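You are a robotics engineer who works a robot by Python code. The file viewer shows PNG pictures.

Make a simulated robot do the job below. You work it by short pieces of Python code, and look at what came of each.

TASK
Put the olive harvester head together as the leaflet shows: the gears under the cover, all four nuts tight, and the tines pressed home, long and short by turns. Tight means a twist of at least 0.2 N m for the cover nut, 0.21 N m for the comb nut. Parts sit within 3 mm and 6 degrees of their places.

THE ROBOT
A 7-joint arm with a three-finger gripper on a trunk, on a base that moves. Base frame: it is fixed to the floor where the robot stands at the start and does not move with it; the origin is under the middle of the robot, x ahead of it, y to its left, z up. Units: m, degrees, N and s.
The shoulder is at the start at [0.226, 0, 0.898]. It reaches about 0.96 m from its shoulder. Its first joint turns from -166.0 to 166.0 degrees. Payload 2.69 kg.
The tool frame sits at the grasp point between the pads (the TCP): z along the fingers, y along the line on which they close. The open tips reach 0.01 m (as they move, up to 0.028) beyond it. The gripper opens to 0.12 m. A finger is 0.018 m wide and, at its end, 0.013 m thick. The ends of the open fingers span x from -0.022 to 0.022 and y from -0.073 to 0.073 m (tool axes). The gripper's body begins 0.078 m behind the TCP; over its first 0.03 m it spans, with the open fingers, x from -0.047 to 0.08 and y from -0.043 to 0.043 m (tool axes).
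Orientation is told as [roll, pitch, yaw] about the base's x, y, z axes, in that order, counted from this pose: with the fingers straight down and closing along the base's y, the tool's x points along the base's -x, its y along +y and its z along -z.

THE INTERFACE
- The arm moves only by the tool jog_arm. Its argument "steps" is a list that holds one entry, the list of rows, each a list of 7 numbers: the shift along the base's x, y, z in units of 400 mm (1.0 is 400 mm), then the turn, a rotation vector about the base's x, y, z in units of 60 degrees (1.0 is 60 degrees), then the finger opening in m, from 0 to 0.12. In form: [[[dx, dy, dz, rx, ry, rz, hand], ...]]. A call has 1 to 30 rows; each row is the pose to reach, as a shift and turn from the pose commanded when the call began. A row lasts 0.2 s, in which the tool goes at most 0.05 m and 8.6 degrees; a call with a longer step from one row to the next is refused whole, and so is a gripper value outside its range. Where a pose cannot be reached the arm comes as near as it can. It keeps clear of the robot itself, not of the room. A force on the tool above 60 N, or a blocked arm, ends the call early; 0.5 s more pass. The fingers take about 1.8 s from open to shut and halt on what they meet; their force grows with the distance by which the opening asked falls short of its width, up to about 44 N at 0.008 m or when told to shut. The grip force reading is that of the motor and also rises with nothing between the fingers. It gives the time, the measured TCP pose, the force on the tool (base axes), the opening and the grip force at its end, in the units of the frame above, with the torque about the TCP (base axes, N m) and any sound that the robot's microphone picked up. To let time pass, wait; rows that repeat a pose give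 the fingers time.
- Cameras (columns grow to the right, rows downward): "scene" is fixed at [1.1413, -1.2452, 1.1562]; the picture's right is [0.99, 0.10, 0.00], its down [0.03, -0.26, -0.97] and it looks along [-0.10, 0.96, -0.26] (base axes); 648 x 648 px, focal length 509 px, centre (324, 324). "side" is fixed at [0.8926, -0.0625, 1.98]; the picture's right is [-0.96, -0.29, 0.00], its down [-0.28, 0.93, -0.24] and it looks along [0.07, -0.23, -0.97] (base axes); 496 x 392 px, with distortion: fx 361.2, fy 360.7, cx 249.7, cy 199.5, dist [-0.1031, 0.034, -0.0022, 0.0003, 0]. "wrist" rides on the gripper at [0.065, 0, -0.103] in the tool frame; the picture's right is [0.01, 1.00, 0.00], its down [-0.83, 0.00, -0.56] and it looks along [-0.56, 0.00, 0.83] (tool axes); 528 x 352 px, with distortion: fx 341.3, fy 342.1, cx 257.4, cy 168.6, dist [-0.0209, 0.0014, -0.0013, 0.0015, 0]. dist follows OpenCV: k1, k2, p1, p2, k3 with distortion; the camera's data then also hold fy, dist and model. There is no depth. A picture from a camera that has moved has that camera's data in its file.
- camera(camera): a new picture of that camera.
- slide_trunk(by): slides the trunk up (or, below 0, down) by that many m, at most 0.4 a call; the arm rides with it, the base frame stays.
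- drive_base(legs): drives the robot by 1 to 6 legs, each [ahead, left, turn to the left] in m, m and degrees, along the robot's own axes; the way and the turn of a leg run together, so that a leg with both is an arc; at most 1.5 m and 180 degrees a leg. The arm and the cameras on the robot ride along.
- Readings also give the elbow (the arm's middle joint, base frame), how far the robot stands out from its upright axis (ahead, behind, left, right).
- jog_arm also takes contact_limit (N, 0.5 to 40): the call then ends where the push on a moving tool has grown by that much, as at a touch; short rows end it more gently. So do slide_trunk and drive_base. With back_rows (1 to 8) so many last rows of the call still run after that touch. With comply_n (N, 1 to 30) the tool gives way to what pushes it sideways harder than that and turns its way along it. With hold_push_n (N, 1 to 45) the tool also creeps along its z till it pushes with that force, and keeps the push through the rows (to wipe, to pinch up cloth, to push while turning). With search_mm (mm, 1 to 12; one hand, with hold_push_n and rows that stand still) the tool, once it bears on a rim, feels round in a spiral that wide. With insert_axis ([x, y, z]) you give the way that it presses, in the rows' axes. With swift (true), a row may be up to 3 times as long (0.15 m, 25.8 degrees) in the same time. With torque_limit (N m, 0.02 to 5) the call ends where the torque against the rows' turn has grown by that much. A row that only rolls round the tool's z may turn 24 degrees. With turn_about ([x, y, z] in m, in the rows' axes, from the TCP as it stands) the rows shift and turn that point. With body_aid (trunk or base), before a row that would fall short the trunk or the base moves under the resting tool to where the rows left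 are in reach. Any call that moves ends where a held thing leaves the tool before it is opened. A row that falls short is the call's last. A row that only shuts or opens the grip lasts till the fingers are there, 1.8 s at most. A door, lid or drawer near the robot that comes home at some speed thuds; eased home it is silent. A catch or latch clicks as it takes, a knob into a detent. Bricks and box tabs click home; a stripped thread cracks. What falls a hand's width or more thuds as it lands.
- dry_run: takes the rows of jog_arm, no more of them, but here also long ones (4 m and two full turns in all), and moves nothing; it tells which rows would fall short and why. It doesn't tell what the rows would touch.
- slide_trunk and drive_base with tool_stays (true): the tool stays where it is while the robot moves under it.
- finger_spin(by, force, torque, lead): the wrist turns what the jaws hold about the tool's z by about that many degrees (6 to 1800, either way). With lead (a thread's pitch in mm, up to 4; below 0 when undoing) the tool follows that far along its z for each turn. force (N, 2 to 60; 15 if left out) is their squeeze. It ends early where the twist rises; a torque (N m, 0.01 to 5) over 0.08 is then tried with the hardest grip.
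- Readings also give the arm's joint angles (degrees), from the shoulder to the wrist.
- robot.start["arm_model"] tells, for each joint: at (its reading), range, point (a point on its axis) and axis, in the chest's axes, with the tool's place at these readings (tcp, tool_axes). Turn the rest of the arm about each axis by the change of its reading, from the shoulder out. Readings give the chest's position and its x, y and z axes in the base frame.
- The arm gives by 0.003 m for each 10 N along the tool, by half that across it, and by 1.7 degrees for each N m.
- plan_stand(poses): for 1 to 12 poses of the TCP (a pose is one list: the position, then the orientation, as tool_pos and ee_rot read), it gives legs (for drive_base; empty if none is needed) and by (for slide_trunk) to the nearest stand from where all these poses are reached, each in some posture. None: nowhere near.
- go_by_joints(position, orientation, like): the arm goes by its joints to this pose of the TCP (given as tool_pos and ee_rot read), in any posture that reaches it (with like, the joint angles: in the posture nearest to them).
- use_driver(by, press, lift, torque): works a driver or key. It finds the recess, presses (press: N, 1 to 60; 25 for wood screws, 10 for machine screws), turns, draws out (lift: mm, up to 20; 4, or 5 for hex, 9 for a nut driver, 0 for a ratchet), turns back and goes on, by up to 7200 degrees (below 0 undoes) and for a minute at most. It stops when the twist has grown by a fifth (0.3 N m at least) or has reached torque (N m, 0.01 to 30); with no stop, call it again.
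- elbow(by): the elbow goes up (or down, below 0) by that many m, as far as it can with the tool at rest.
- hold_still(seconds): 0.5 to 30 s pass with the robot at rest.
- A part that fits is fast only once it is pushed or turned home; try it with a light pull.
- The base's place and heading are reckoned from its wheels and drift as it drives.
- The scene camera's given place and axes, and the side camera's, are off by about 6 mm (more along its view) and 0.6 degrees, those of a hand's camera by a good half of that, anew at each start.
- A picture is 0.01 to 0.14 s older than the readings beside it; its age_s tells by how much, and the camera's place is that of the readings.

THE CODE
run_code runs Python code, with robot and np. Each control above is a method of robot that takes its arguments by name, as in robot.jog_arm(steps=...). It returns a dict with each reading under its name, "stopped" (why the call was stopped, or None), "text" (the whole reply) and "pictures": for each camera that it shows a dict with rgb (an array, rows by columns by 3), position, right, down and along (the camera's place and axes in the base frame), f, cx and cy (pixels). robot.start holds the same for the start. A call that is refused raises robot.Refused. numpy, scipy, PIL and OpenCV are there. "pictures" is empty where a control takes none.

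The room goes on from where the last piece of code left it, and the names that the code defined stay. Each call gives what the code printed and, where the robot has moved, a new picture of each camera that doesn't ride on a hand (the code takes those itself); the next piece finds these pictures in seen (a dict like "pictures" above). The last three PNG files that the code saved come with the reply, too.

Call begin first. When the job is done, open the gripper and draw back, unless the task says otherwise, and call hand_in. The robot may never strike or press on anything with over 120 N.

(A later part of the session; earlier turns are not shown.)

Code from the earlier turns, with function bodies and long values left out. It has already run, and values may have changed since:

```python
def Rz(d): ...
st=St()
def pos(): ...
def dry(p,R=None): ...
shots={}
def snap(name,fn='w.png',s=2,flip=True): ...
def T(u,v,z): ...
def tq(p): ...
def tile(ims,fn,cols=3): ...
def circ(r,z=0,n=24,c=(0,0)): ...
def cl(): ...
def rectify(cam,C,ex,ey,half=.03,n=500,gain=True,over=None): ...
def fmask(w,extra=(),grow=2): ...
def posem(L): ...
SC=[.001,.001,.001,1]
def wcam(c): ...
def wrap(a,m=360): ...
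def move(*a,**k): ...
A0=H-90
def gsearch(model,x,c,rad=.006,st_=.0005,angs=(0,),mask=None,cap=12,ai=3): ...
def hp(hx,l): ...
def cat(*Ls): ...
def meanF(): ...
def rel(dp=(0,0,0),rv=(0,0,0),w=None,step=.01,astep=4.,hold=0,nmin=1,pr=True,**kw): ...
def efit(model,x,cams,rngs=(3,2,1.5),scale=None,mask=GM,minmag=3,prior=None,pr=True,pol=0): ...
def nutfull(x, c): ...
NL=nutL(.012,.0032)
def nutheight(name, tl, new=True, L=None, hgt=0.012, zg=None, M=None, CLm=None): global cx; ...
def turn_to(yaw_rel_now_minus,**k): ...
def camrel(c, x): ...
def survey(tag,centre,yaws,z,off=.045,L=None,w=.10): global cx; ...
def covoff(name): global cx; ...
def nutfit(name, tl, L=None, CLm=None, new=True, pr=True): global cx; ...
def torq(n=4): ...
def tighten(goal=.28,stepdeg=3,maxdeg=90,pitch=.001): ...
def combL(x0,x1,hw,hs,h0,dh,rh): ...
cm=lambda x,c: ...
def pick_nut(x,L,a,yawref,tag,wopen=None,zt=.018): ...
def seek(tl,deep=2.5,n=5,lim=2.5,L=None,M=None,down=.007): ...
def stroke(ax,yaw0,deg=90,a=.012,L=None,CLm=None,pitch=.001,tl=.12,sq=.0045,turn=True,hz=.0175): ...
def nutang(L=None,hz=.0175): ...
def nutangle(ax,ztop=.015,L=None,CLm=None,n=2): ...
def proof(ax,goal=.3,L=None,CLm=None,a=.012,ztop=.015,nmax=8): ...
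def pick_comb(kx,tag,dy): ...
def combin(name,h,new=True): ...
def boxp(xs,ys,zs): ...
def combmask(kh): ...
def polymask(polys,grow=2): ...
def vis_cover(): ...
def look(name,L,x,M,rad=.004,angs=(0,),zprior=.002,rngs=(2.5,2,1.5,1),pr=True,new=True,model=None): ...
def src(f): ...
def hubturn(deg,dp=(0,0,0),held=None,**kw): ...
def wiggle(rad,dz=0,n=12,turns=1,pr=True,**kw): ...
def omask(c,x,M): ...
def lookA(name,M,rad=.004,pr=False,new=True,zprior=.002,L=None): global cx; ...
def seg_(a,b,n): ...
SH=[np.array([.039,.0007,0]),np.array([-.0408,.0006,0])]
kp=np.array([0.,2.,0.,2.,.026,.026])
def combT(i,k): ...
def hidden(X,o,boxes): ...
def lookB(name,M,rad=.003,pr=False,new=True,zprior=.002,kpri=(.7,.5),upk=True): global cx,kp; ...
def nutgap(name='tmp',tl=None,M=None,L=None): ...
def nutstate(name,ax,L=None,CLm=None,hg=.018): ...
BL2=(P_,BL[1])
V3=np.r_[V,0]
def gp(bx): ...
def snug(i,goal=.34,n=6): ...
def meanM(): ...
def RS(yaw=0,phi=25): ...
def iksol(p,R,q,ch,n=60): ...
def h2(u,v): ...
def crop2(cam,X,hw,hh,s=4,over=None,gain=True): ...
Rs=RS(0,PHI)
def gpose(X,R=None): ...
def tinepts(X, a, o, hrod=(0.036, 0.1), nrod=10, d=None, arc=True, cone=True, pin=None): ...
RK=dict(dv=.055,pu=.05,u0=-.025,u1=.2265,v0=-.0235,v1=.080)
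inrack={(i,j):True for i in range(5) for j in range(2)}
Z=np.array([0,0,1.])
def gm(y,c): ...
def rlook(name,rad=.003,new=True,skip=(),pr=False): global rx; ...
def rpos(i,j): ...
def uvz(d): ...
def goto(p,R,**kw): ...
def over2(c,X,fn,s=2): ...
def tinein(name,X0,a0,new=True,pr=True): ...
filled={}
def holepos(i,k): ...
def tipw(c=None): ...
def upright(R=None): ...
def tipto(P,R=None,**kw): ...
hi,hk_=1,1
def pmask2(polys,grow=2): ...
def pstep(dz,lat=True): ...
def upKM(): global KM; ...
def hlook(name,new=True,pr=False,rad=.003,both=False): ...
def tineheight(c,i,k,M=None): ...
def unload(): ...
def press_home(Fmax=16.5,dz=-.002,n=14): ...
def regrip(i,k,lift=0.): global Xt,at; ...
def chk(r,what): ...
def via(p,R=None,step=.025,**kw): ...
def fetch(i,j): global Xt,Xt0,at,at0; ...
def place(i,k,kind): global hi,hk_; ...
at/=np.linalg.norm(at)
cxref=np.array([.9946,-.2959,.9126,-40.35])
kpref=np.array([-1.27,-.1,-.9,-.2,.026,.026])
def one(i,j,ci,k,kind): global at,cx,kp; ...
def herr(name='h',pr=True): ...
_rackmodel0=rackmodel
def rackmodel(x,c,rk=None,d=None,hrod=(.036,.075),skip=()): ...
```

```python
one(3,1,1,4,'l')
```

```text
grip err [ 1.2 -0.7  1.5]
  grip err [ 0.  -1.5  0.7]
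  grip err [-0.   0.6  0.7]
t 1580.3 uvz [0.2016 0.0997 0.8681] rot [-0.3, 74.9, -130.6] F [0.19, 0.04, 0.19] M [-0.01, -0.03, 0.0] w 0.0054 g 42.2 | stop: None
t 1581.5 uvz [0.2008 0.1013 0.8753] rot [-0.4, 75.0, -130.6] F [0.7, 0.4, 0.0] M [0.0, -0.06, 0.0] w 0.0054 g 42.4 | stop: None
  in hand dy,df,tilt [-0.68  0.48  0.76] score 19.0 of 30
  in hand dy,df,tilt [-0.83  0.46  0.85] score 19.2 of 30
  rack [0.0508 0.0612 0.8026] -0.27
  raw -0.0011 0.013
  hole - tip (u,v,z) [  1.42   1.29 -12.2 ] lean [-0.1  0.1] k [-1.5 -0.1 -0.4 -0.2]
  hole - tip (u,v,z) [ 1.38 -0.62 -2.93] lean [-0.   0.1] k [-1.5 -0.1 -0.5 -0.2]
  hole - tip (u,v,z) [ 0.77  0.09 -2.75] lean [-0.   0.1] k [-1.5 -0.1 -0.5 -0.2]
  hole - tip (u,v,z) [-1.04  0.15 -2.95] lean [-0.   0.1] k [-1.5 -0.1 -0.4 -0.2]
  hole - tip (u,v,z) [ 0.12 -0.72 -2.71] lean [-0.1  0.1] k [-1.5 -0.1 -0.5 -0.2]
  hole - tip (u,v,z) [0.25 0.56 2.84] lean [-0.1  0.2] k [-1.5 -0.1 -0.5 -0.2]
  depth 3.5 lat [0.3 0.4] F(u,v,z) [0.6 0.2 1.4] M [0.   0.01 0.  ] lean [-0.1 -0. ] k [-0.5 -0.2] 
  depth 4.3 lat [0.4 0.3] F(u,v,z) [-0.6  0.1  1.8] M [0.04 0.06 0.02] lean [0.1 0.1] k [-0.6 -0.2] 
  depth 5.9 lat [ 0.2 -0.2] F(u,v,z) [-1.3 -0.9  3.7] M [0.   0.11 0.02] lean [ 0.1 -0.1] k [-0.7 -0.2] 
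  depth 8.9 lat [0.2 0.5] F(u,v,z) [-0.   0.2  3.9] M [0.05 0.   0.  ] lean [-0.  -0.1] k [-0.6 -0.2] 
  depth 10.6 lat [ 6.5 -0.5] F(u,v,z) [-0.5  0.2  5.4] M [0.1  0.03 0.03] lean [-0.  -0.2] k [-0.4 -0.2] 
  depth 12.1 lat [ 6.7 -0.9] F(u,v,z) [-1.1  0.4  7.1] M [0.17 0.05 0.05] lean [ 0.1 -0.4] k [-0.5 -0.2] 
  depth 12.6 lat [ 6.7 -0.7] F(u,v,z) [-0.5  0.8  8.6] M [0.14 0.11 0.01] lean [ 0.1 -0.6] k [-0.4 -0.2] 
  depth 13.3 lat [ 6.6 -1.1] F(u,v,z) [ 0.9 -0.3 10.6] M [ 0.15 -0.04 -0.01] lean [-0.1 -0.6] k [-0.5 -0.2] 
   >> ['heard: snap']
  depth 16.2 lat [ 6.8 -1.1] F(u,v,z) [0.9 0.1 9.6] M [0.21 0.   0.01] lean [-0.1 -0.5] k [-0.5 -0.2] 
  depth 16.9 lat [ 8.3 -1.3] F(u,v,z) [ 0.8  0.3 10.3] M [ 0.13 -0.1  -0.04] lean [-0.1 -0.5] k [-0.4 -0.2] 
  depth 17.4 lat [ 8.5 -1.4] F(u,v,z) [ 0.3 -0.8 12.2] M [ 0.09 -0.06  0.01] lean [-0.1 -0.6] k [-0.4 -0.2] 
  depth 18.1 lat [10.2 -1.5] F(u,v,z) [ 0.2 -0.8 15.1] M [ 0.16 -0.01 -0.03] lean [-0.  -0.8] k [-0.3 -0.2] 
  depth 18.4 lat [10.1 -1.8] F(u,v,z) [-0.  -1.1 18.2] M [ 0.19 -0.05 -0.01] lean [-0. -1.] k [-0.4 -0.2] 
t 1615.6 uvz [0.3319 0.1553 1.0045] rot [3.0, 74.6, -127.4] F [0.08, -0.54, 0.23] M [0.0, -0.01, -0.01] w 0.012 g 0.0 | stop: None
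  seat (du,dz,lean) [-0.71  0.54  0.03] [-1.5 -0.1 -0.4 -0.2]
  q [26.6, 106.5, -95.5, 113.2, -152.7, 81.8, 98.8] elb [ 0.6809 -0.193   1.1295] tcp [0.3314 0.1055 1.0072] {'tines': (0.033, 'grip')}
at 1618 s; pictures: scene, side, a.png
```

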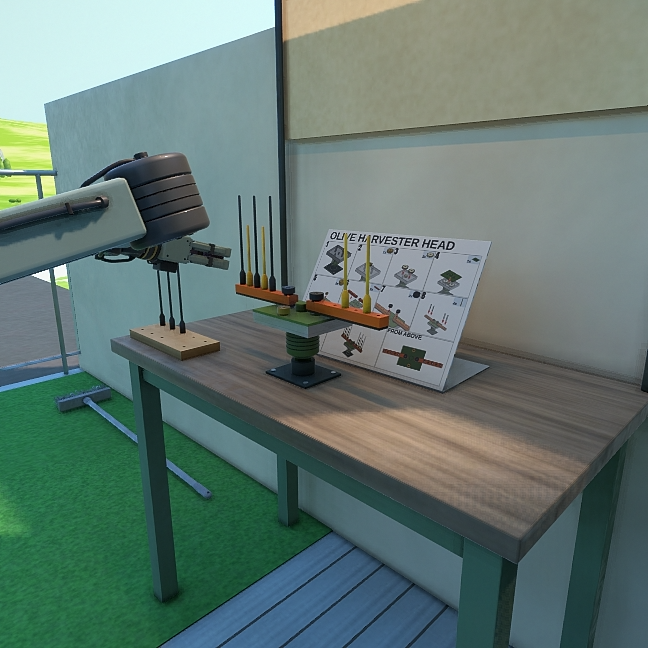

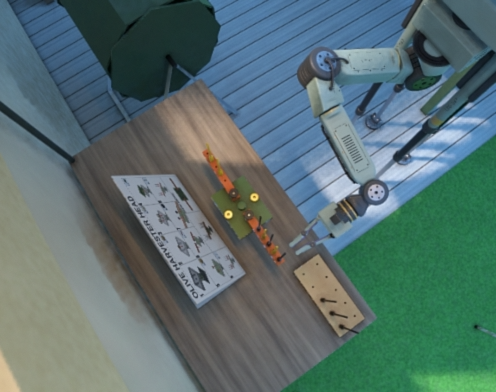

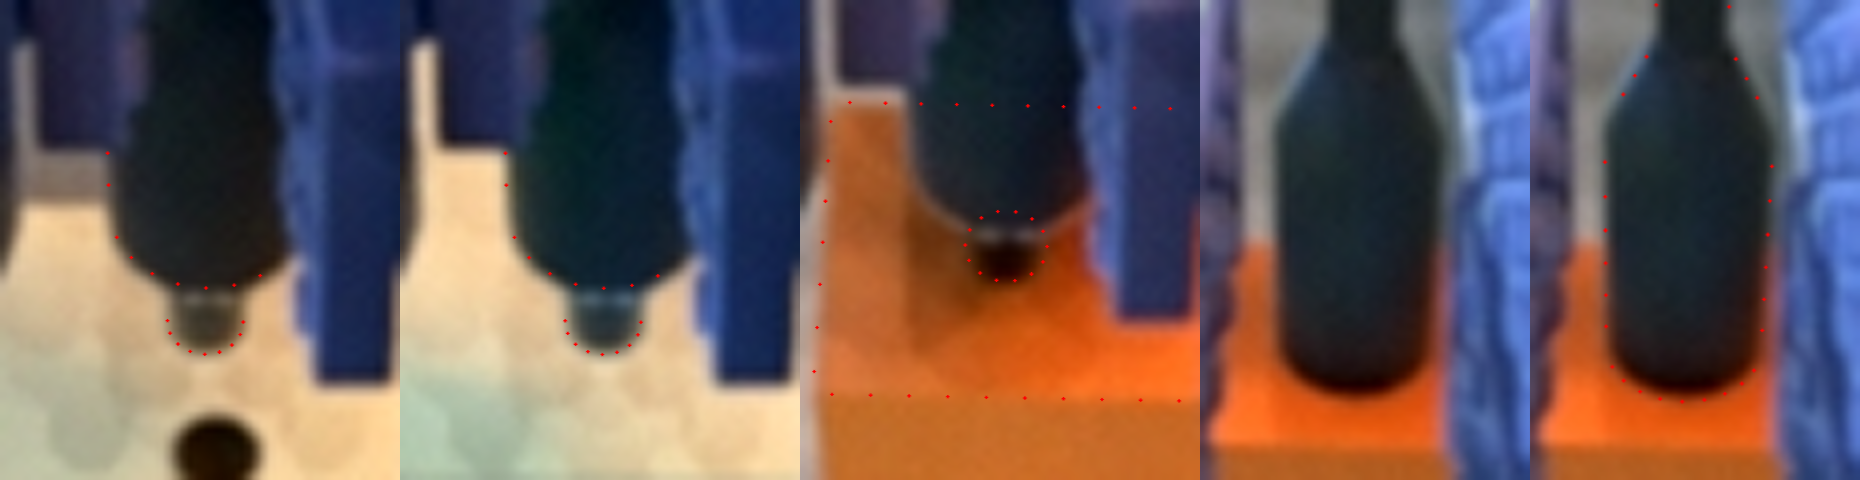

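```python
one(2,1,0,0,'l')
```

```text
grip err [ 1.  -0.4  0.7]
  grip err [-0.4 -0.1 -0.4]
t 1628.2 uvz [0.1518 0.1014 0.8689] rot [0.4, 75.1, -129.6] F [-0.05, -0.04, -0.06] M [-0.01, -0.02, -0.01] w 0.0057 g 42.5 | stop: None
t 1629.4 uvz [0.1512 0.1018 0.8751] rot [0.2, 75.2, -129.8] F [0.7, 1.7, -1.1] M [0.16, -0.08, 0.03] w 0.0057 g 43.1 | stop: None
  in hand dy,df,tilt [-0.06  0.34  0.53] score 17.9 of 30
  in hand dy,df,tilt [-0.04  0.33  0.53] score 18.2 of 30
  rack [0.0508 0.0617 0.8024] -0.18
  raw -0.0009 0.0106
  hole - tip (u,v,z) [  0.7    2.15 -14.06] lean [ 0.1 -0.3] k [-2.  -0.2 -0.6 -0.2]
  hole - tip (u,v,z) [-0.64  1.09 -2.63] lean [ 0.1 -0.3] k [-2.1 -0.2 -0.6 -0.2]
  hole - tip (u,v,z) [-0.56 -0.22 -2.62] lean [ 0.1 -0.3] k [-2.1 -0.3 -0.6 -0.2]
  hole - tip (u,v,z) [-0.59 -0.18 -2.63] lean [ 0.1 -0.3] k [-2.1 -0.3 -0.6 -0.2]
  hole - tip (u,v,z) [ 0.02  0.5  -2.66] lean [ 0.1 -0.3] k [-2.1 -0.3 -0.6 -0.2]
  hole - tip (u,v,z) [-0.05 -0.2   4.96] lean [ 0.1 -0.3] k [-2.2 -0.3 -0.6 -0.2]
  depth 5.6 lat [-0.  -0.2] F(u,v,z) [ 0.6 -0.1  2.8] M [ 0.05 -0.05 -0.02] lean [ 0.  -0.3] k [-2.1 -0.3] 
  depth 5.9 lat [-0.1 -0.2] F(u,v,z) [0.3 0.3 3.4] M [ 0.05 -0.03 -0.01] lean [ 0.  -0.4] k [-2.2 -0.3] 
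  depth 8.4 lat [-0.  -0.2] F(u,v,z) [ 0.7 -0.7  2.8] M [-0.01 -0.05 -0.03] lean [-0.1 -0.4] k [-2.2 -0.2] 
  depth 10.4 lat [-0.1 -0.2] F(u,v,z) [0.6 0.1 6.1] M [ 0.07 -0.05 -0.03] lean [ 0.  -0.6] k [-2.2 -0.2] 
  depth 10.9 lat [-0.1 -0.2] F(u,v,z) [0.1 0.5 7.2] M [ 0.12 -0.    0.  ] lean [ 0.  -0.8] k [-2.2 -0.2] 
  depth 11.5 lat [-0.1 -0.2] F(u,v,z) [ 0.5 -1.4  9.3] M [ 0.04 -0.03  0.01] lean [ 0.  -0.6] k [-2.2 -0.2] 
  depth 11.9 lat [-0.1 -0.2] F(u,v,z) [ 0.8 -0.6 10.7] M [ 0.08 -0.06 -0.01] lean [-0.1 -0.7] k [-2.1 -0.2] 
   >> ['heard: snap']
  depth 15.3 lat [-0.1 -0.2] F(u,v,z) [1.2 0.  8.9] M [ 0.12 -0.08 -0.03] lean [-0.1 -0.8] k [-2.1 -0.2] 
  depth 15.8 lat [-0.1 -0.3] F(u,v,z) [ 1.1 -0.9 10.9] M [ 0.1  -0.09 -0.01] lean [-0.2 -0.8] k [-2.1 -0.2] 
  depth 15.9 lat [-0.1 -0.3] F(u,v,z) [ 0.5 -1.5 14.2] M [ 0.12 -0.07  0.02] lean [-0.1 -1. ] k [-2.2 -0.2] 
  depth 16.0 lat [-0.1 -0.4] F(u,v,z) [ 0.9  1.3 17.2] M [ 0.34 -0.   -0.03] lean [-0.  -1.6] k [-2.1 -0. ] 
t 1665.0 uvz [0.6164 0.151  1.0055] rot [1.8, 75.3, -128.2] F [0.43, -0.02, 0.22] M [0.03, 0.02, 0.01] w 0.012 g 0.1 | stop: None
  seat (du,dz,lean) [0.29 0.41 0.13] [-1.8  0.  -0.6 -0.2]
  q [71.3, 99.9, -90.1, 124.6, -157.9, 52.5, 85.6] elb [ 0.882  -0.3737  1.0961] tcp [0.6165 0.1024 1.0052] {'housing': (0.056, 'grip')}
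at 1667 s; pictures: scene, side, a.png
```

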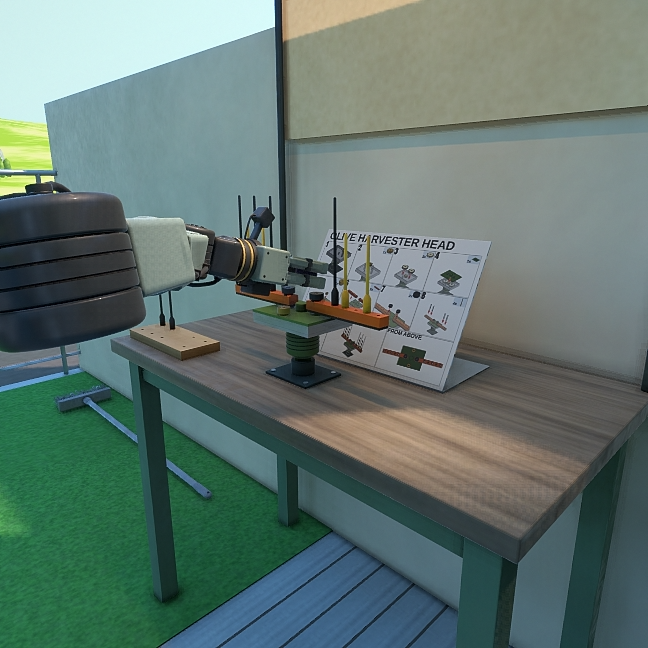

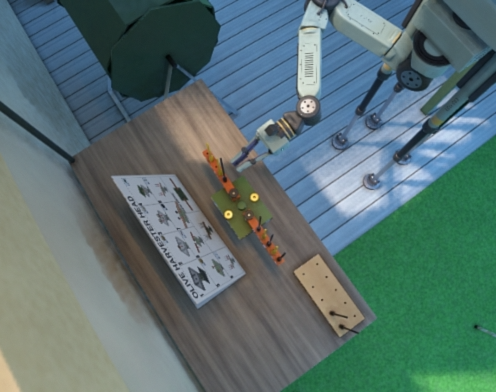

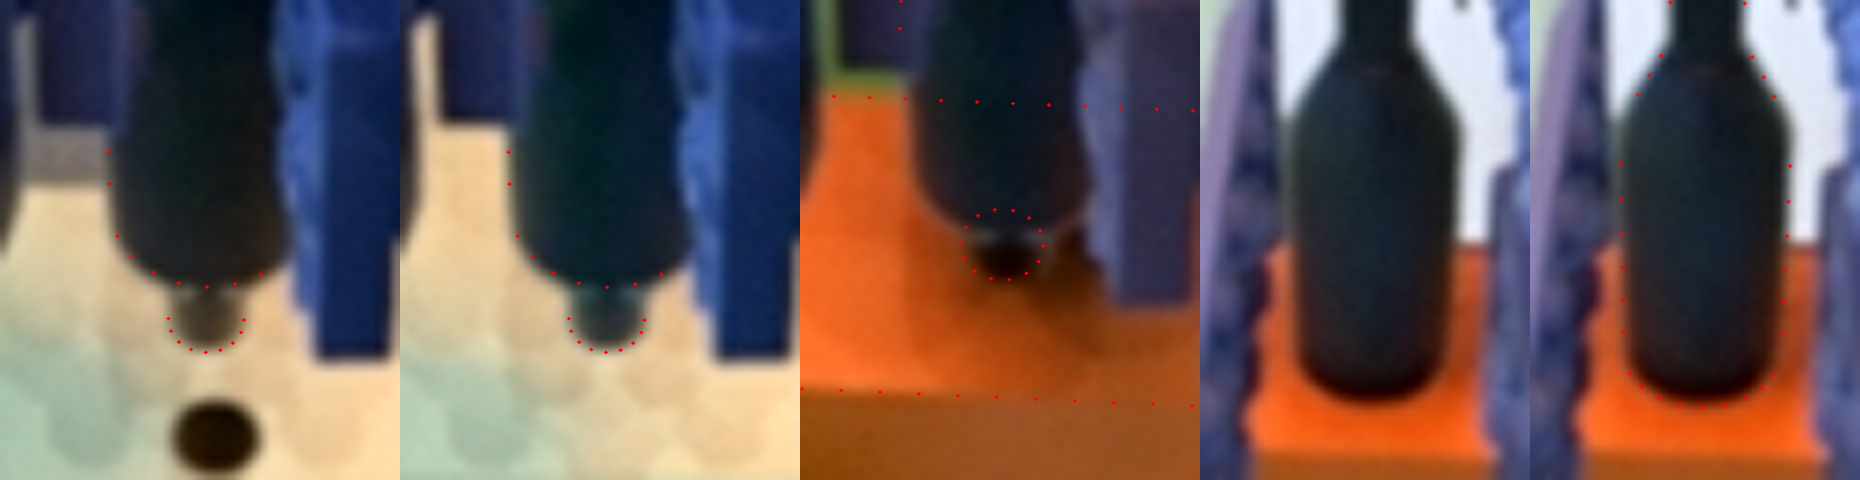

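```python
kpref[0]=-1.8
one(1,1,0,2,'l')
```

```text
grip err [-0.2  0.3  0.5]
t 1679.4 uvz [0.102  0.1007 0.8681] rot [-0.7, 74.6, -130.7] F [0.17, 0.0, -0.06] M [0.0, -0.01, -0.01] w 0.0056 g 42.2 | stop: None
t 1680.5 uvz [0.1028 0.1019 0.8775] rot [-0.8, 74.7, -130.6] F [-0.1, -0.4, 0.2] M [0.01, 0.03, 0.02] w 0.0056 g 42.8 | stop: None
  in hand dy,df,tilt [-0.41  0.26  0.76] score 16.6 of 30
  in hand dy,df,tilt [-0.64  0.24  0.9 ] score 17.9 of 30
  rack [0.051  0.0614 0.8024] -0.28
  raw -0.001 0.012
  hole - tip (u,v,z) [  0.54  -2.33 -10.58] lean [-0.4  0.1] k [-2.1 -0.1 -0.6 -0.2]
  hole - tip (u,v,z) [-0.16  0.36 -4.92] lean [-0.4  0.1] k [-2.1 -0.1 -0.6 -0.2]
  hole - tip (u,v,z) [-0.45  0.39  3.89] lean [-0.3  0.1] k [-2.2 -0.1 -0.6 -0.2]
  depth 4.7 lat [-0.4  0.3] F(u,v,z) [-0.4  0.1  2.4] M [0.06 0.04 0.02] lean [-0.2 -0.1] k [-2.3 -0.1] 
  depth 5.6 lat [-0.6  0.3] F(u,v,z) [0.3 0.3 3.7] M [ 0.1   0.04 -0.03] lean [-0.2 -0.3] k [-2.3 -0.1] 
  depth 8.7 lat [ 0.3 -0.2] F(u,v,z) [-0.2  0.6  2.8] M [0.12 0.06 0.02] lean [-0.2 -0.4] k [-2.4 -0.1] 
  depth 10.0 lat [-0.1  0.1] F(u,v,z) [-0.6  0.5  3.7] M [0.12 0.01 0.01] lean [-0.2 -0.4] k [-2.4 -0.1] 
  depth 10.8 lat [-0.1  0. ] F(u,v,z) [-0.9 -0.7  5.8] M [0.06 0.05 0.  ] lean [-0.1 -0.4] k [-2.5 -0.1] 
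  depth 11.4 lat [0.  0.2] F(u,v,z) [-0.5  0.5  8.6] M [0.21 0.01 0.  ] lean [-0.2 -0.6] k [-2.7 -0.1] 
  depth 12.3 lat [ 0.1 -0.3] F(u,v,z) [-0.8  0.7  9.2] M [0.23 0.07 0.01] lean [-0.3 -0.9] k [-2.6 -0.1] 
  depth 12.7 lat [ 0.  -0.1] F(u,v,z) [-0.4 -1.1 12.2] M [0.13 0.03 0.  ] lean [-0.3 -0.6] k [-2.7 -0.1] 
   >> ['heard: snap']
  depth 15.9 lat [-0.  0.] F(u,v,z) [-0.5 -0.9  9.2] M [0.23 0.04 0.02] lean [-0.3 -0.5] k [-2.8 -0.1] 
  depth 16.7 lat [ 0.  -0.4] F(u,v,z) [-0.9  0.3 14.8] M [ 0.22  0.08 -0.01] lean [-0.2 -1. ] k [-2.9 -0.1] 
  depth 16.7 lat [-0.1 -0.4] F(u,v,z) [-0.2  1.2 16.6] M [ 0.34  0.02 -0.02] lean [-0.3 -1.3] k [-2.9 -0.1] 
t 1713.4 uvz [0.6689 0.1495 1.0048] rot [2.9, 74.8, -127.2] F [-0.4, 0.29, 0.43] M [0.01, 0.03, 0.03] w 0.0122 g 0.0 | stop: None
  seat (du,dz,lean) [ 0.14  0.33 -0.19] [-2.4 -0.2 -0.6 -0.2]
  q [77.7, 98.0, -88.5, 122.8, -154.3, 45.8, 78.6] elb [ 0.8987 -0.4052  1.0818] tcp [0.6686 0.1    1.0066] {}
at 1716 s; pictures: scene, side, a.png
```

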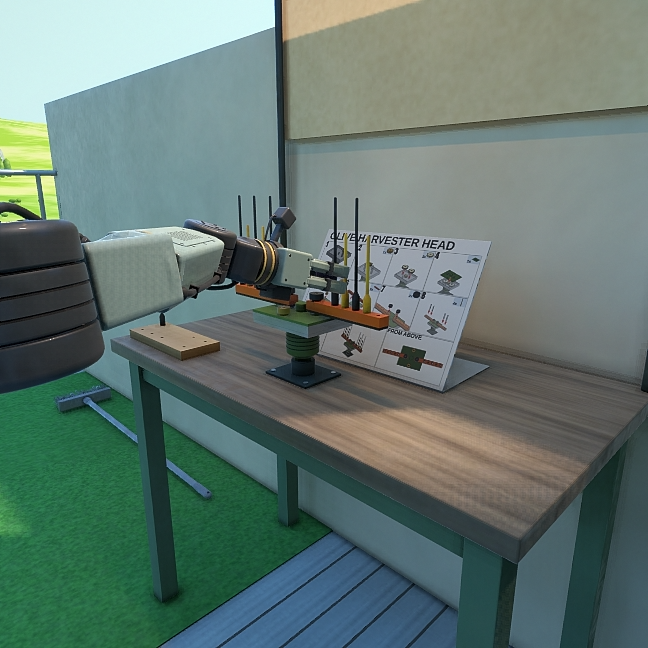

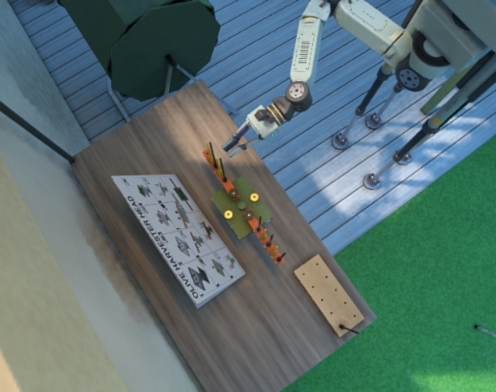

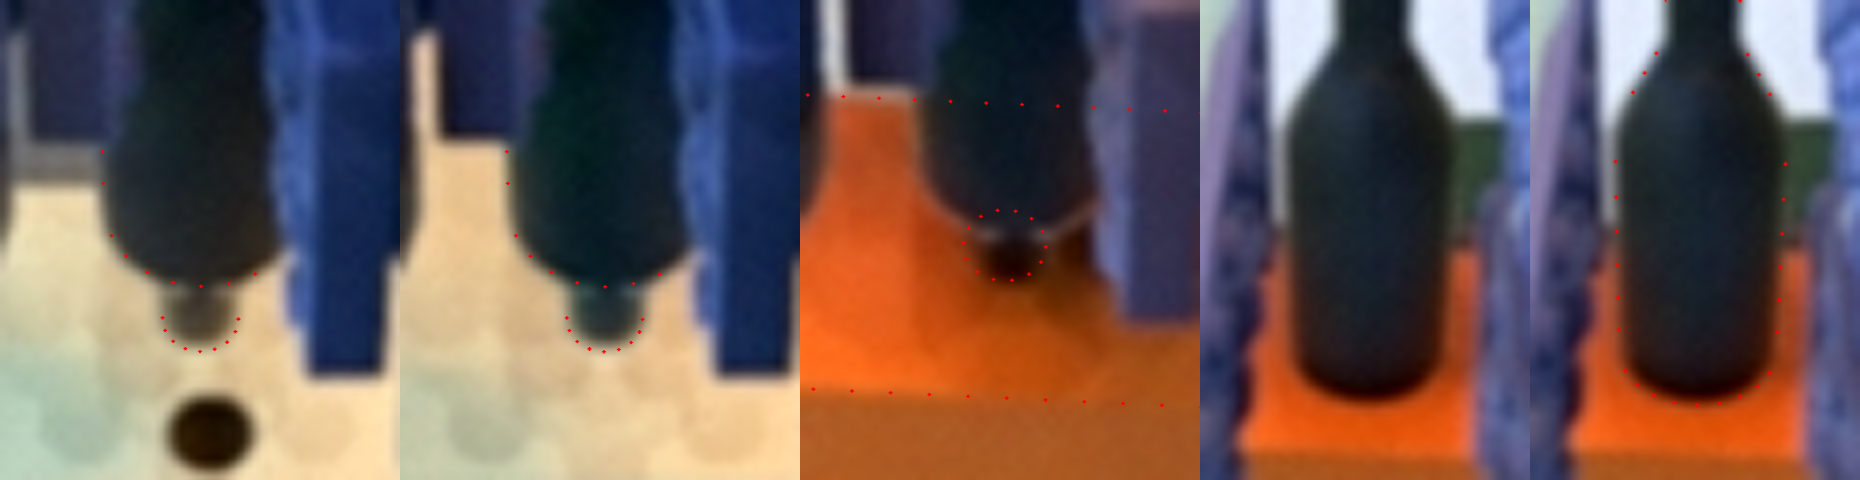

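```python
kpref[0]=-2.3
one(0,1,0,4,'l')
```

```text
grip err [ 0.6 -1.4  0.2]
  grip err [ 0.5 -1.5  0.2]
  grip err [-0.4  0.5 -0. ]
t 1729.9 uvz [0.0514 0.1005 0.8687] rot [0.2, 74.9, -129.8] F [0.25, -0.04, -0.25] M [0.0, -0.03, 0.0] w 0.0056 g 42.4 | stop: None
t 1731.1 uvz [0.0526 0.101  0.8757] rot [0.0, 75.0, -130.2] F [-0.3, 0.2, -0.3] M [0.02, 0.01, 0.01] w 0.0056 g 42.8 | stop: None
  in hand dy,df,tilt [-0.11  0.48  0.59] score 18.6 of 30
  in hand dy,df,tilt [-0.27  0.4   0.68] score 19.4 of 30
  rack [0.0508 0.0613 0.8026] 0.09
  raw -0.0011 0.0127
  hole - tip (u,v,z) [ -1.53  -1.51 -11.49] lean [ 0.1 -0.2] k [-2.  -0.1 -0.6 -0.2]
  hole - tip (u,v,z) [ 1.34 -0.49 -4.23] lean [ 0.1 -0.2] k [-2.  -0.1 -0.6 -0.2]
  hole - tip (u,v,z) [ 0.67  0.19 -4.29] lean [ 0.1 -0.2] k [-2.  -0.1 -0.6 -0.2]
  hole - tip (u,v,z) [-0.22 -0.48 -4.41] lean [ 0.1 -0.2] k [-2.  -0.1 -0.6 -0.2]
  hole - tip (u,v,z) [-1.    0.48 -3.61] lean [ 0.1 -0.2] k [-2.  -0.1 -0.6 -0.2]
  hole - tip (u,v,z) [ 0.13 -0.94  5.24] lean [ 0.2 -0.5] k [-2.1 -0.1 -0.6 -0.2]
  depth 6.8 lat [ 0.1 -0.9] F(u,v,z) [0.  0.7 3.2] M [ 0.08 -0.01  0.  ] lean [ 0.1 -0.5] k [-2.2 -0.1] 
  depth 8.9 lat [-0. -1.] F(u,v,z) [0.4 1.  2.5] M [ 0.06 -0.01 -0.01] lean [ 0.2 -0.6] k [-2.3 -0.1] 
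  depth 10.9 lat [ 0.  -0.9] F(u,v,z) [0.3 0.6 3.4] M [0.11 0.01 0.  ] lean [ 0.1 -0.7] k [-2.3 -0.1] 
  depth 11.1 lat [-0.4 -0.6] F(u,v,z) [ 1.1 -0.9  5. ] M [ 0.04 -0.08 -0.03] lean [-0.  -0.5] k [-2.3 -0.1] 
  depth 11.4 lat [-0.5 -0.6] F(u,v,z) [ 0.5 -1.8  5.8] M [ 0.01 -0.07 -0.03] lean [ 0.1 -0.5] k [-2.4 -0.1] 
  depth 13.0 lat [-0.2 -1.1] F(u,v,z) [0.4 0.1 8.6] M [ 0.15 -0.03 -0.01] lean [ 0.1 -0.8] k [-2.4 -0.1] 
  depth 13.4 lat [-0.5 -0.9] F(u,v,z) [ 0.4  0.1 11.5] M [ 0.23  0.01 -0.01] lean [ 0.1 -1.1] k [-2.4 -0.1] 
   >> ['heard: snap']
  depth 16.8 lat [-0.5 -0.9] F(u,v,z) [0.5 1.6 8.9] M [ 0.25 -0.06  0.01] lean [ 0.  -1.1] k [-2.4 -0.1] 
  depth 16.8 lat [-0.8 -0.8] F(u,v,z) [ 0.  -0.2 11.1] M [ 0.13  0.02 -0.03] lean [ 0.1 -0.9] k [-2.5 -0.1] 
  depth 17.5 lat [-0.5 -1.2] F(u,v,z) [ 1.1 -1.2 14. ] M [ 0.16 -0.05 -0.02] lean [-0. -1.] k [-2.5 -0.1] 
  depth 17.5 lat [-0.6 -1.3] F(u,v,z) [ 0.6  1.3 15. ] M [ 0.24 -0.04 -0.06] lean [-0.  -1.3] k [-2.5 -0.1] 
  depth 18.1 lat [-0.5 -1.6] F(u,v,z) [ 1.  -0.4 19.4] M [ 0.26 -0.06  0.01] lean [-0.1 -1.4] k [-2.6 -0.1] 
t 1768.7 uvz [0.7219 0.1476 1.0045] rot [1.0, 75.1, -129.1] F [-0.46, 0.03, 0.17] M [-0.05, -0.02, 0.02] w 0.0121 g 0.1 | stop: None
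  seat (du,dz,lean) [0.43 0.2  0.36] [-2.2 -0.1 -0.6 -0.2]
  q [83.3, 99.0, -90.5, 120.4, -154.5, 37.3, 78.3] elb [ 0.9049 -0.44    1.0922] tcp [0.7196 0.0963 1.0035] {}
at 1771 s; pictures: scene, side, a.png
```

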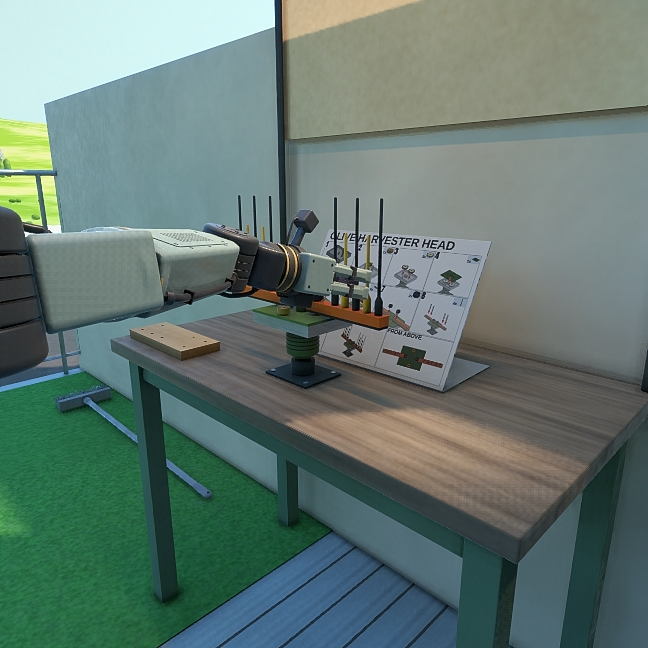

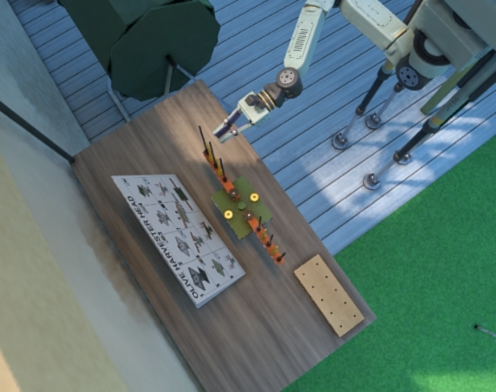

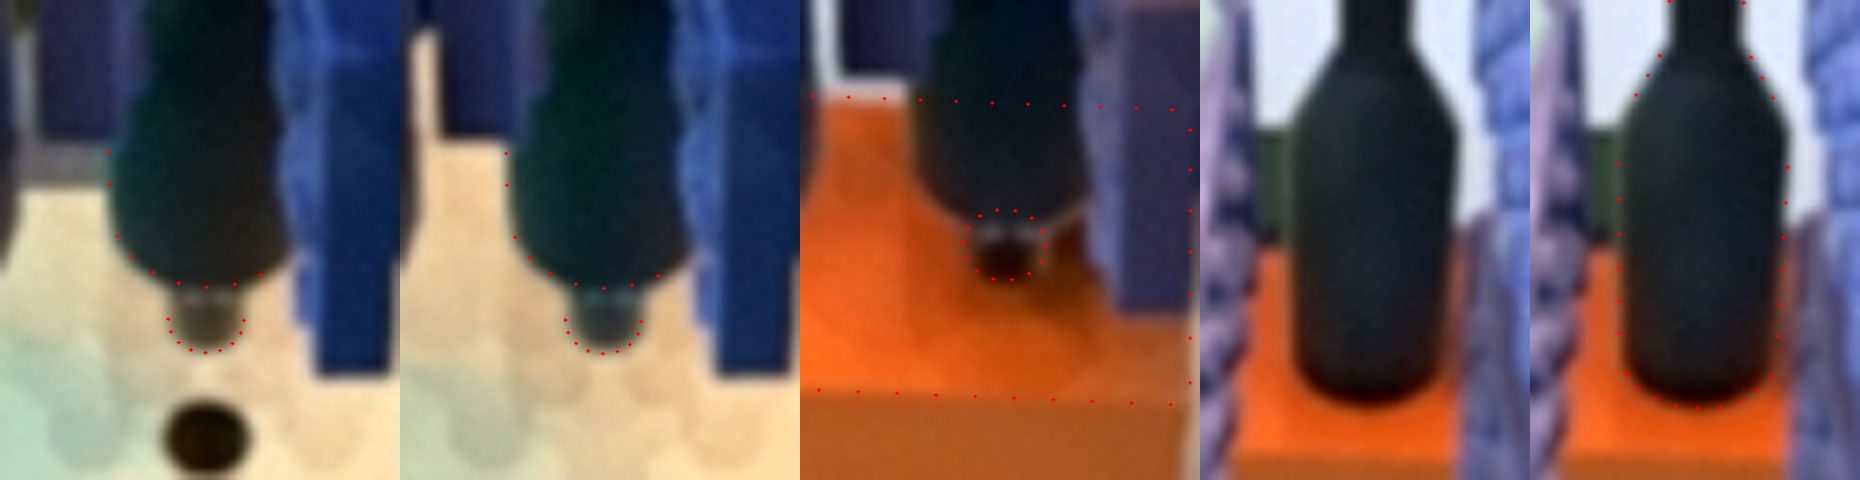

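```python
via(T(.66,.06,1.02),Rs); via(T(.528,.045,1.03),RS(0,25),w=.10,hold=2); cl()
cx=cxref.copy(); kp=np.array([-2,-.1,-.5,-.2,.026,.026])
for n in range(3):
    c=hlook('f%d'%n,both=True,rad=.004); c=hlook('f%d'%n,both=True,new=False); print(tq(cx),round(cx[3]-A0,2),kp[:4].round(2))
X=[st.X]+[tinepts(holepos(i,k),Z,c['position'],(.036,.07),4)[0] for i in (0,1) for k in range(5)]
over2(c,np.vstack(X),'a.png',3)
```

```text
q [63.9, 108.4, -80.3, 130.5, -134.4, 67.6, 84.6] elb [ 0.8445 -0.3346  1.1492] tcp [0.5288 0.0467 1.0317] {}
[0.5281 0.1688 0.9122] -0.33 [-2.01 -0.08 -0.57 -0.18]
[0.5281 0.1687 0.9123] -0.35 [-1.98 -0.07 -0.55 -0.15]
[0.5281 0.1688 0.9123] -0.36 [-1.99 -0.06 -0.58 -0.13]
at 1774 s; pictures: scene, side, a.png
```

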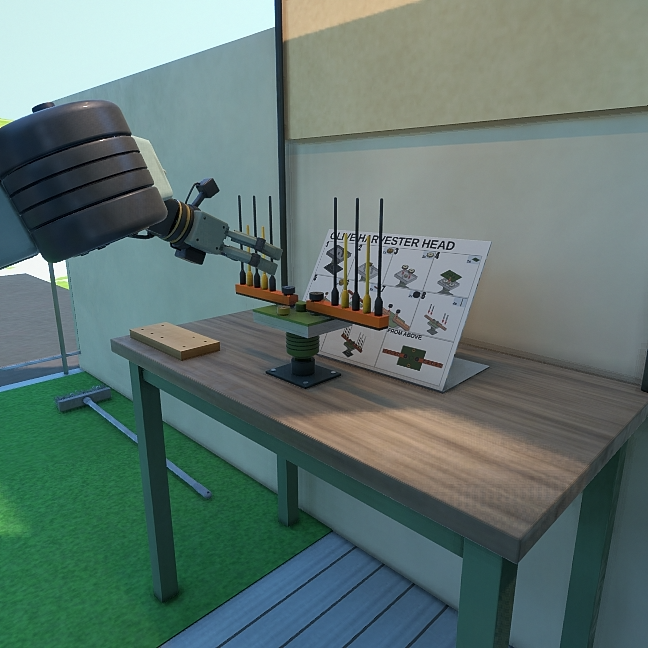

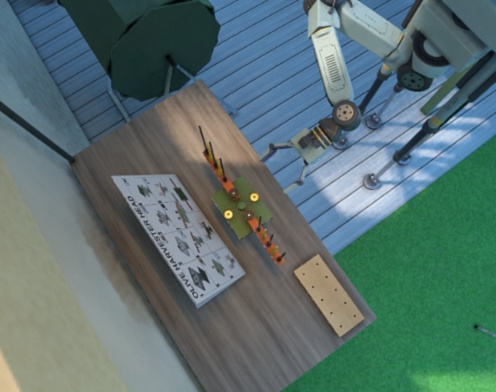

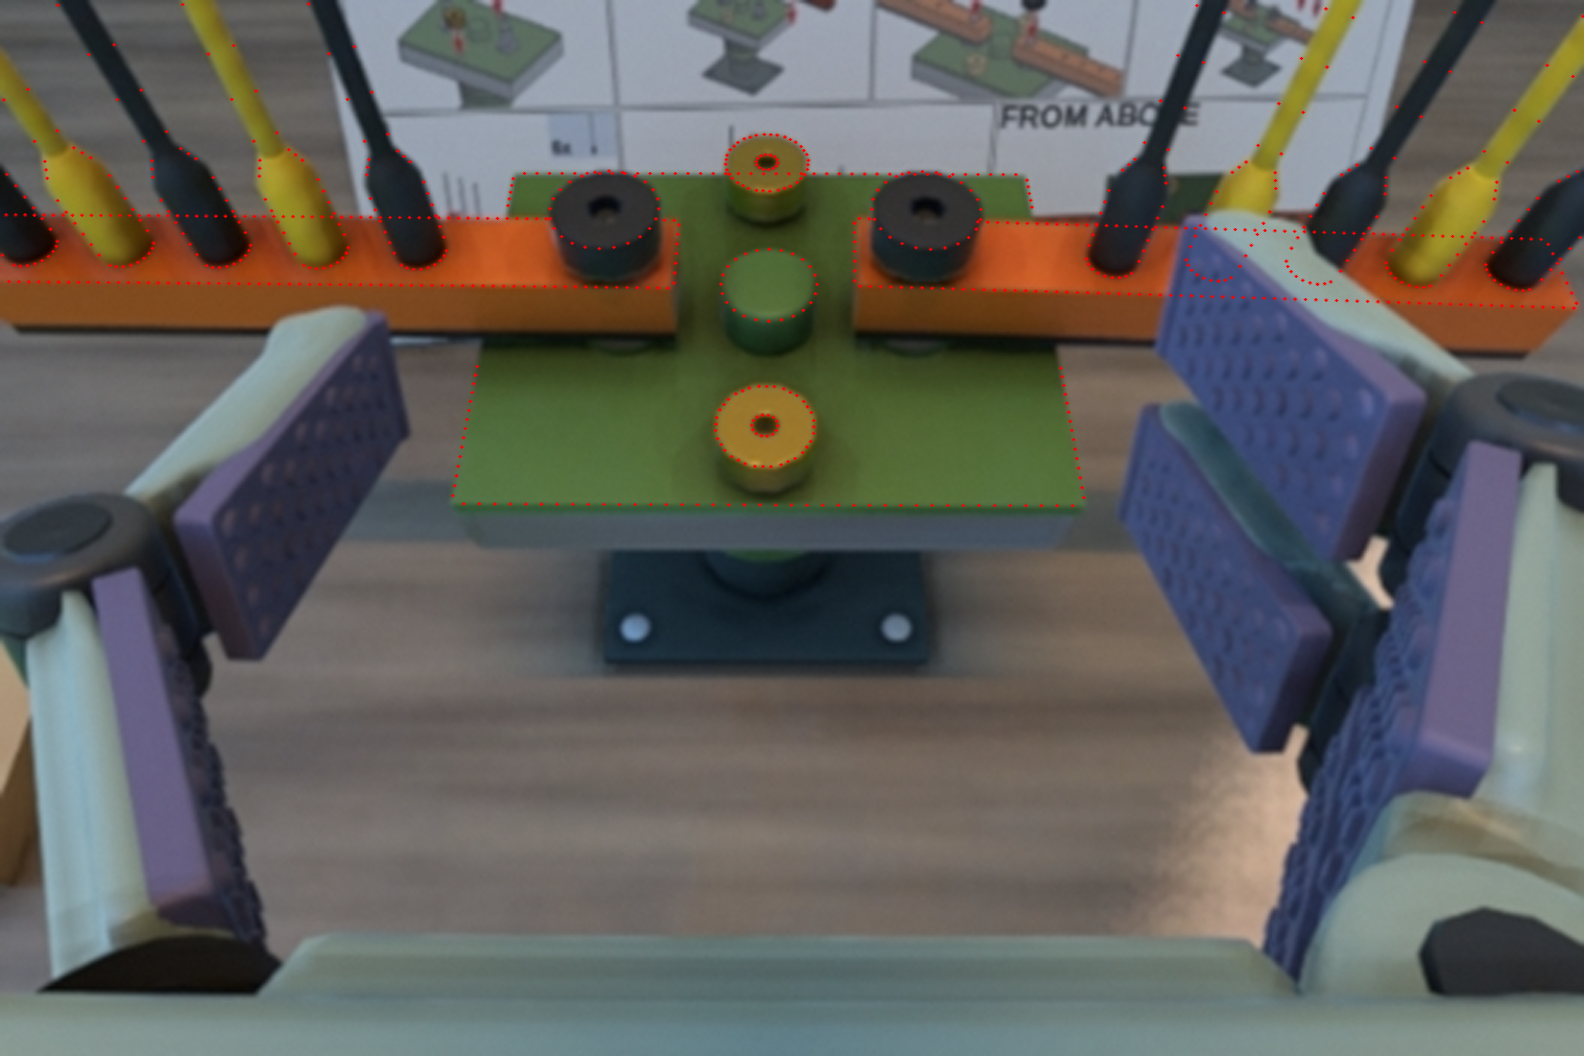

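```python
R25=RS(0,25); corner=np.array([.022,.007,.026])
def face(i,s,side=-1):
    p,Q=combT(i,kp); return hp(cx,p+Q@np.array([s,side*.012*(1 if i==0 else -1),-.009]))
Pf=face(0,.135); print(tq(Pf)); p0=Pf-R25@corner
print(dry(p0-V3*.04+Z*.05,R25),dry(p0+V3*.006,R25))
via(p0-V3*.04+Z*.07,R25,w=0.,step=.02); cl()
chk(move(p0-V3*.02,R25,step=.01,contact_limit=3,hold=1),'down'); cl()
r=move(p0-V3*.003,R25,step=.003,contact_limit=2,hold=2)
c=snap('q1','a.png',2,flip=False)
for n in range(9):
    r=rel(V3*.001,hold=3,pr=False); F=uvz(np.array(r['mean force'])); d=(pos()-p0)@V3
    print('pushed mm',round(d*1000,1),'F',F.round(2))
    if F[1]<-2.2 or d>.0048: break
```

```text
[0.7015 0.1517 0.9294]
every row is in reach every row is in reach
  q [81.9, 101.3, -87.1, 121.9, -135.9, 43.8, 67.5] elb [ 0.8983 -0.4348  1.105 ] tcp [0.6967 0.0796 0.9895] {}
t 1779.4 uvz [0.6934 0.0972 0.9223] rot [-0.1, 65.2, -130.4] F [-0.2, -0.4, 0.2] M [-0.02, 0.01, -0.02] w 0.0001 g 33.5 | stop: None
  q [78.4, 92.0, -93.4, 119.6, -148.1, 44.6, 69.0] elb [ 0.9004 -0.4103  1.0443] tcp [0.6934 0.0972 0.9223] {}
t 1781.3 uvz [0.6938 0.1176 0.9196] rot [0.7, 64.9, -129.1] F [0.13, -0.05, 0.03] M [-0.01, 0.0, -0.03] w 0.0001 g 33.5 | stop: None
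pushed mm -1.2 F [-0.04 -0.1  -0.08]
pushed mm 1.2 F [ 0.12 -0.03 -0.11]
pushed mm 1.1 F [ 0.04  0.6  -0.02]
pushed mm 1.3 F [ 0.05 -0.06  0.11]
pushed mm 2.9 F [ 1.23 -3.36  0.77]
at 1787 s; pictures: scene, side, a.png
```

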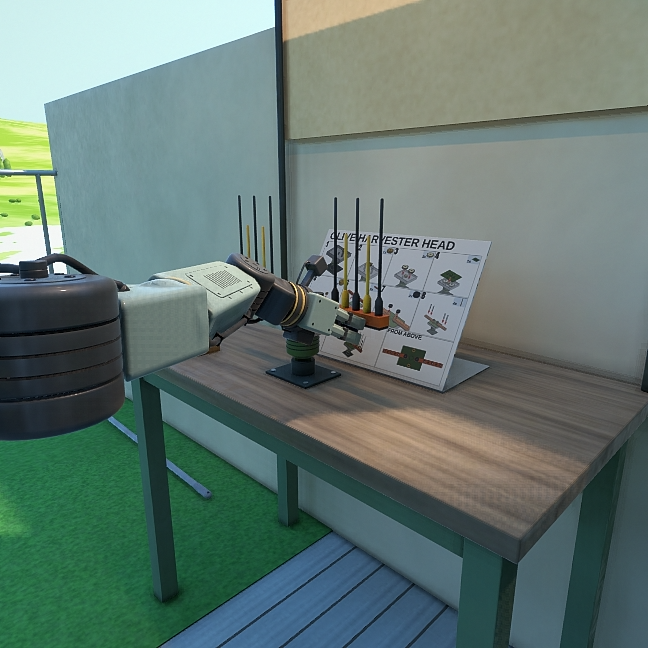

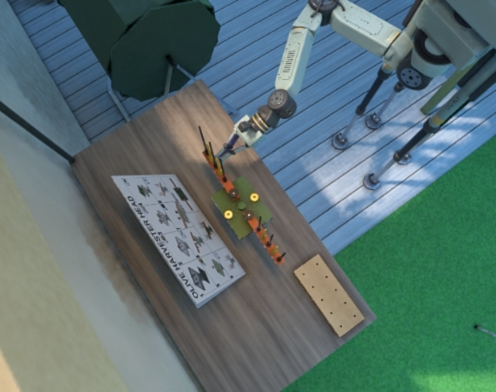

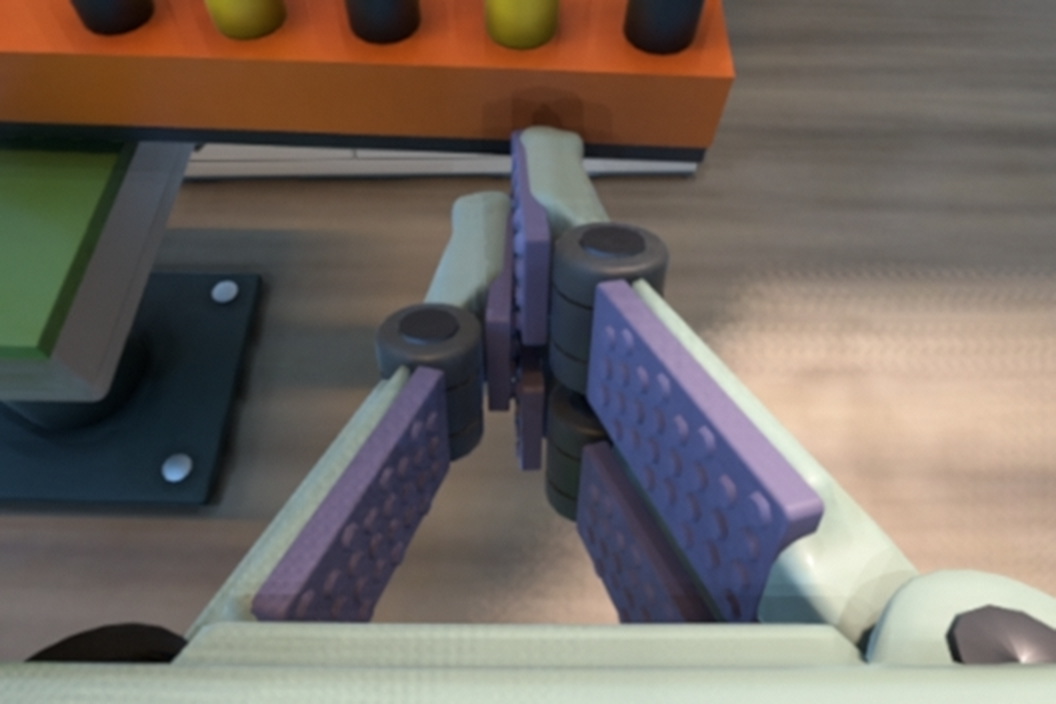

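```python
print(uvz(meanF()))
rel(-V3*.03,step=.006,pr=False)
def overview():
    global cx,kp
    via(T(.66,.06,1.0),R25); via(T(.528,.045,1.03),R25,w=.10,hold=2)
    cx=cxref.copy()
    for n in range(2):
        c=hlook('f%d'%n,both=True,rad=.004); c=hlook('f%d'%n,both=True,new=False); c=hlook('f%d'%n,both=True,new=False); print(tq(cx),round(cx[3]-A0,2),kp[:4].round(2))
    return c
c=overview()
```

```text
[ 0.8714 -2.8491  0.73  ]
[0.527  0.1684 0.9126] -0.48 [-1.61 -0.12 -0.64 -0.1 ]
[0.527  0.1684 0.9126] -0.48 [-1.62 -0.11 -0.65 -0.07]
at 1792 s; pictures: scene, side
```

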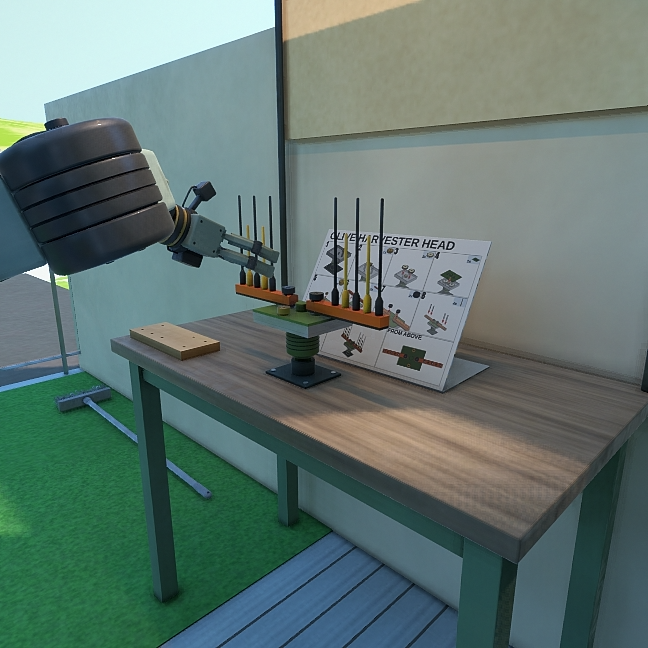

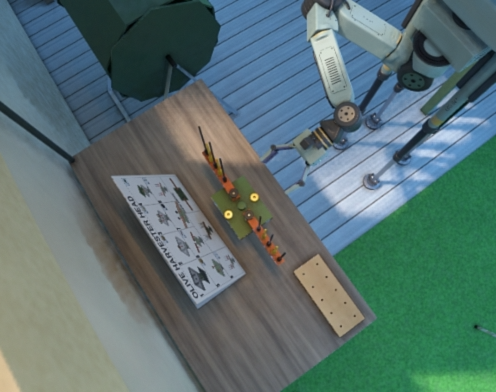

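```python
via(p0-V3*.04+Z*.07,R25,w=0.,step=.02)
chk(move(p0-V3*.02,R25,step=.01,contact_limit=3,hold=1,pr=False),'down')
r=move(p0,R25,step=.003,contact_limit=2,hold=2)
for n in range(12):
    r=rel(V3*.0008,hold=4,pr=False); F=uvz(np.array(r['mean force'])); d=(pos()-p0)@V3
    print('pushed mm',round(d*1000,1),'F',F.round(2))
    if F[1]<-4.5 or d>.0058: break
rel(-V3*.03,step=.006,pr=False)
c=overview()
```

```text
t 1800.1 uvz [0.6947 0.1212 0.9204] rot [0.0, 65.0, -130.3] F [-0.01, -0.14, -0.44] M [0.0, 0.0, -0.04] w 0.0 g 35.6 | stop: None
pushed mm 3.3 F [ 0.37 -1.93 -0.37]
pushed mm 3.8 F [-0.16 -1.68 -0.47]
pushed mm 4.4 F [ 0.16 -1.33  0.02]
pushed mm 4.2 F [ 0.26 -2.71 -0.13]
pushed mm 4.3 F [ 0.73 -0.9   0.09]
pushed mm 5.8 F [ 0.29 -2.56 -0.3 ]
pushed mm 6.7 F [-0.27 -2.38  0.34]
[0.5267 0.1685 0.9127] -0.36 [-0.21 -0.23 -0.67 -0.07]
[0.5266 0.1685 0.9127] -0.38 [-0.08 -0.12 -0.65 -0.08]
at 1814 s; pictures: scene, side
```

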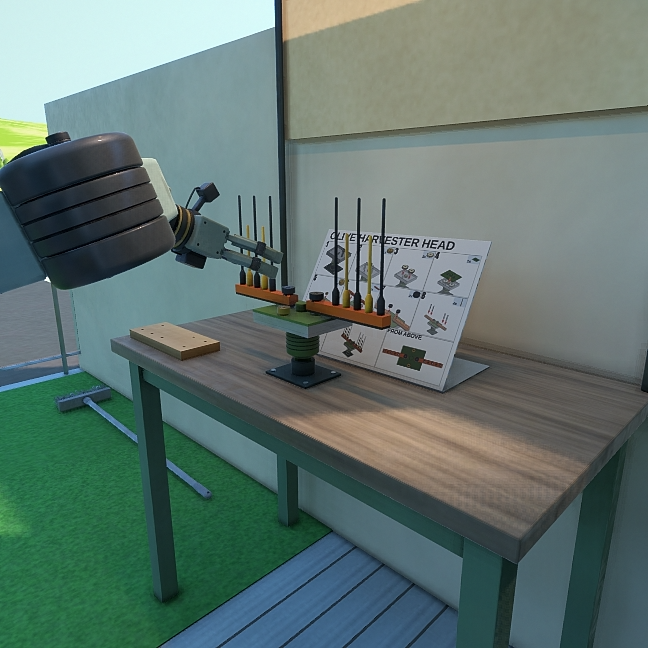

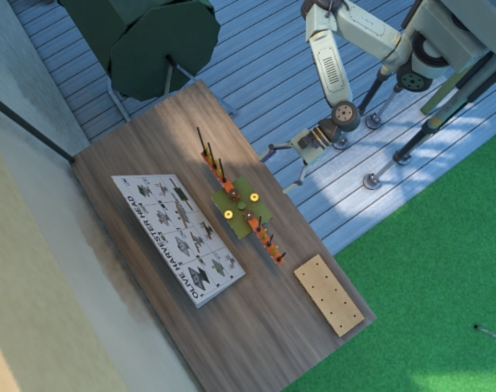

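```python
cxf=cx.copy(); kpf=kp.copy(); rows=[]
for nm in ('s1','f1'):
    if nm=='s1':
        fl=dict(filled); filled.clear(); upKM(); kp=kpref.copy(); c=lookB('s1',fmask(.10),new=False); c=lookB('s1',fmask(.10),new=False); filled.update(fl); upKM()
    else: cx=cxf.copy(); kp=kpf.copy(); c=wcam(shots[nm])
    e1=Rz(cx[3])@np.array([1.,0,0]); e2=Rz(cx[3])@np.array([0,1.,0]); cr=camrel(c,cx); out=[]
    for p,L in (((SH[1][0],SH[1][1],.041),BL2),((SH[0][0],SH[0][1],.041),BL2),((-.001,-.0463,.015),NL),((-.001,.0477,.015),NL)):
        rows.append(rectify(c,hp(cx,p),e1,e2,.018,360))
        m=posem(L); y=gsearch(m,[*p,0],cr,.002,angs=np.arange(-15,15,2),cap=6); y=efit(m,y,[cr],(2,1.5,1),SC,None,minmag=1.5,prior=[.01,.01,.00001,10],pr=False); out.append(np.r_[y[:2]*1000,wrap(y[3],30)].round(1))
    print(nm,out)
tile(rows,'a.png',4)
```

```text
s1 [array([-40.8,   0.7,  -6.7]), array([39.3,  0.6, -1.3]), array([ -0.8, -46.3,  -1.2]), array([-0.9, 47.3, -2.7])]
f1 [array([-40.7,   0.8,  -3.8]), array([39.5,  0.6,  1.8]), array([ -0.6, -46.3,  -1.2]), array([-0.9, 47.4, -1.1])]
at 1814 s; pictures: a.png
```

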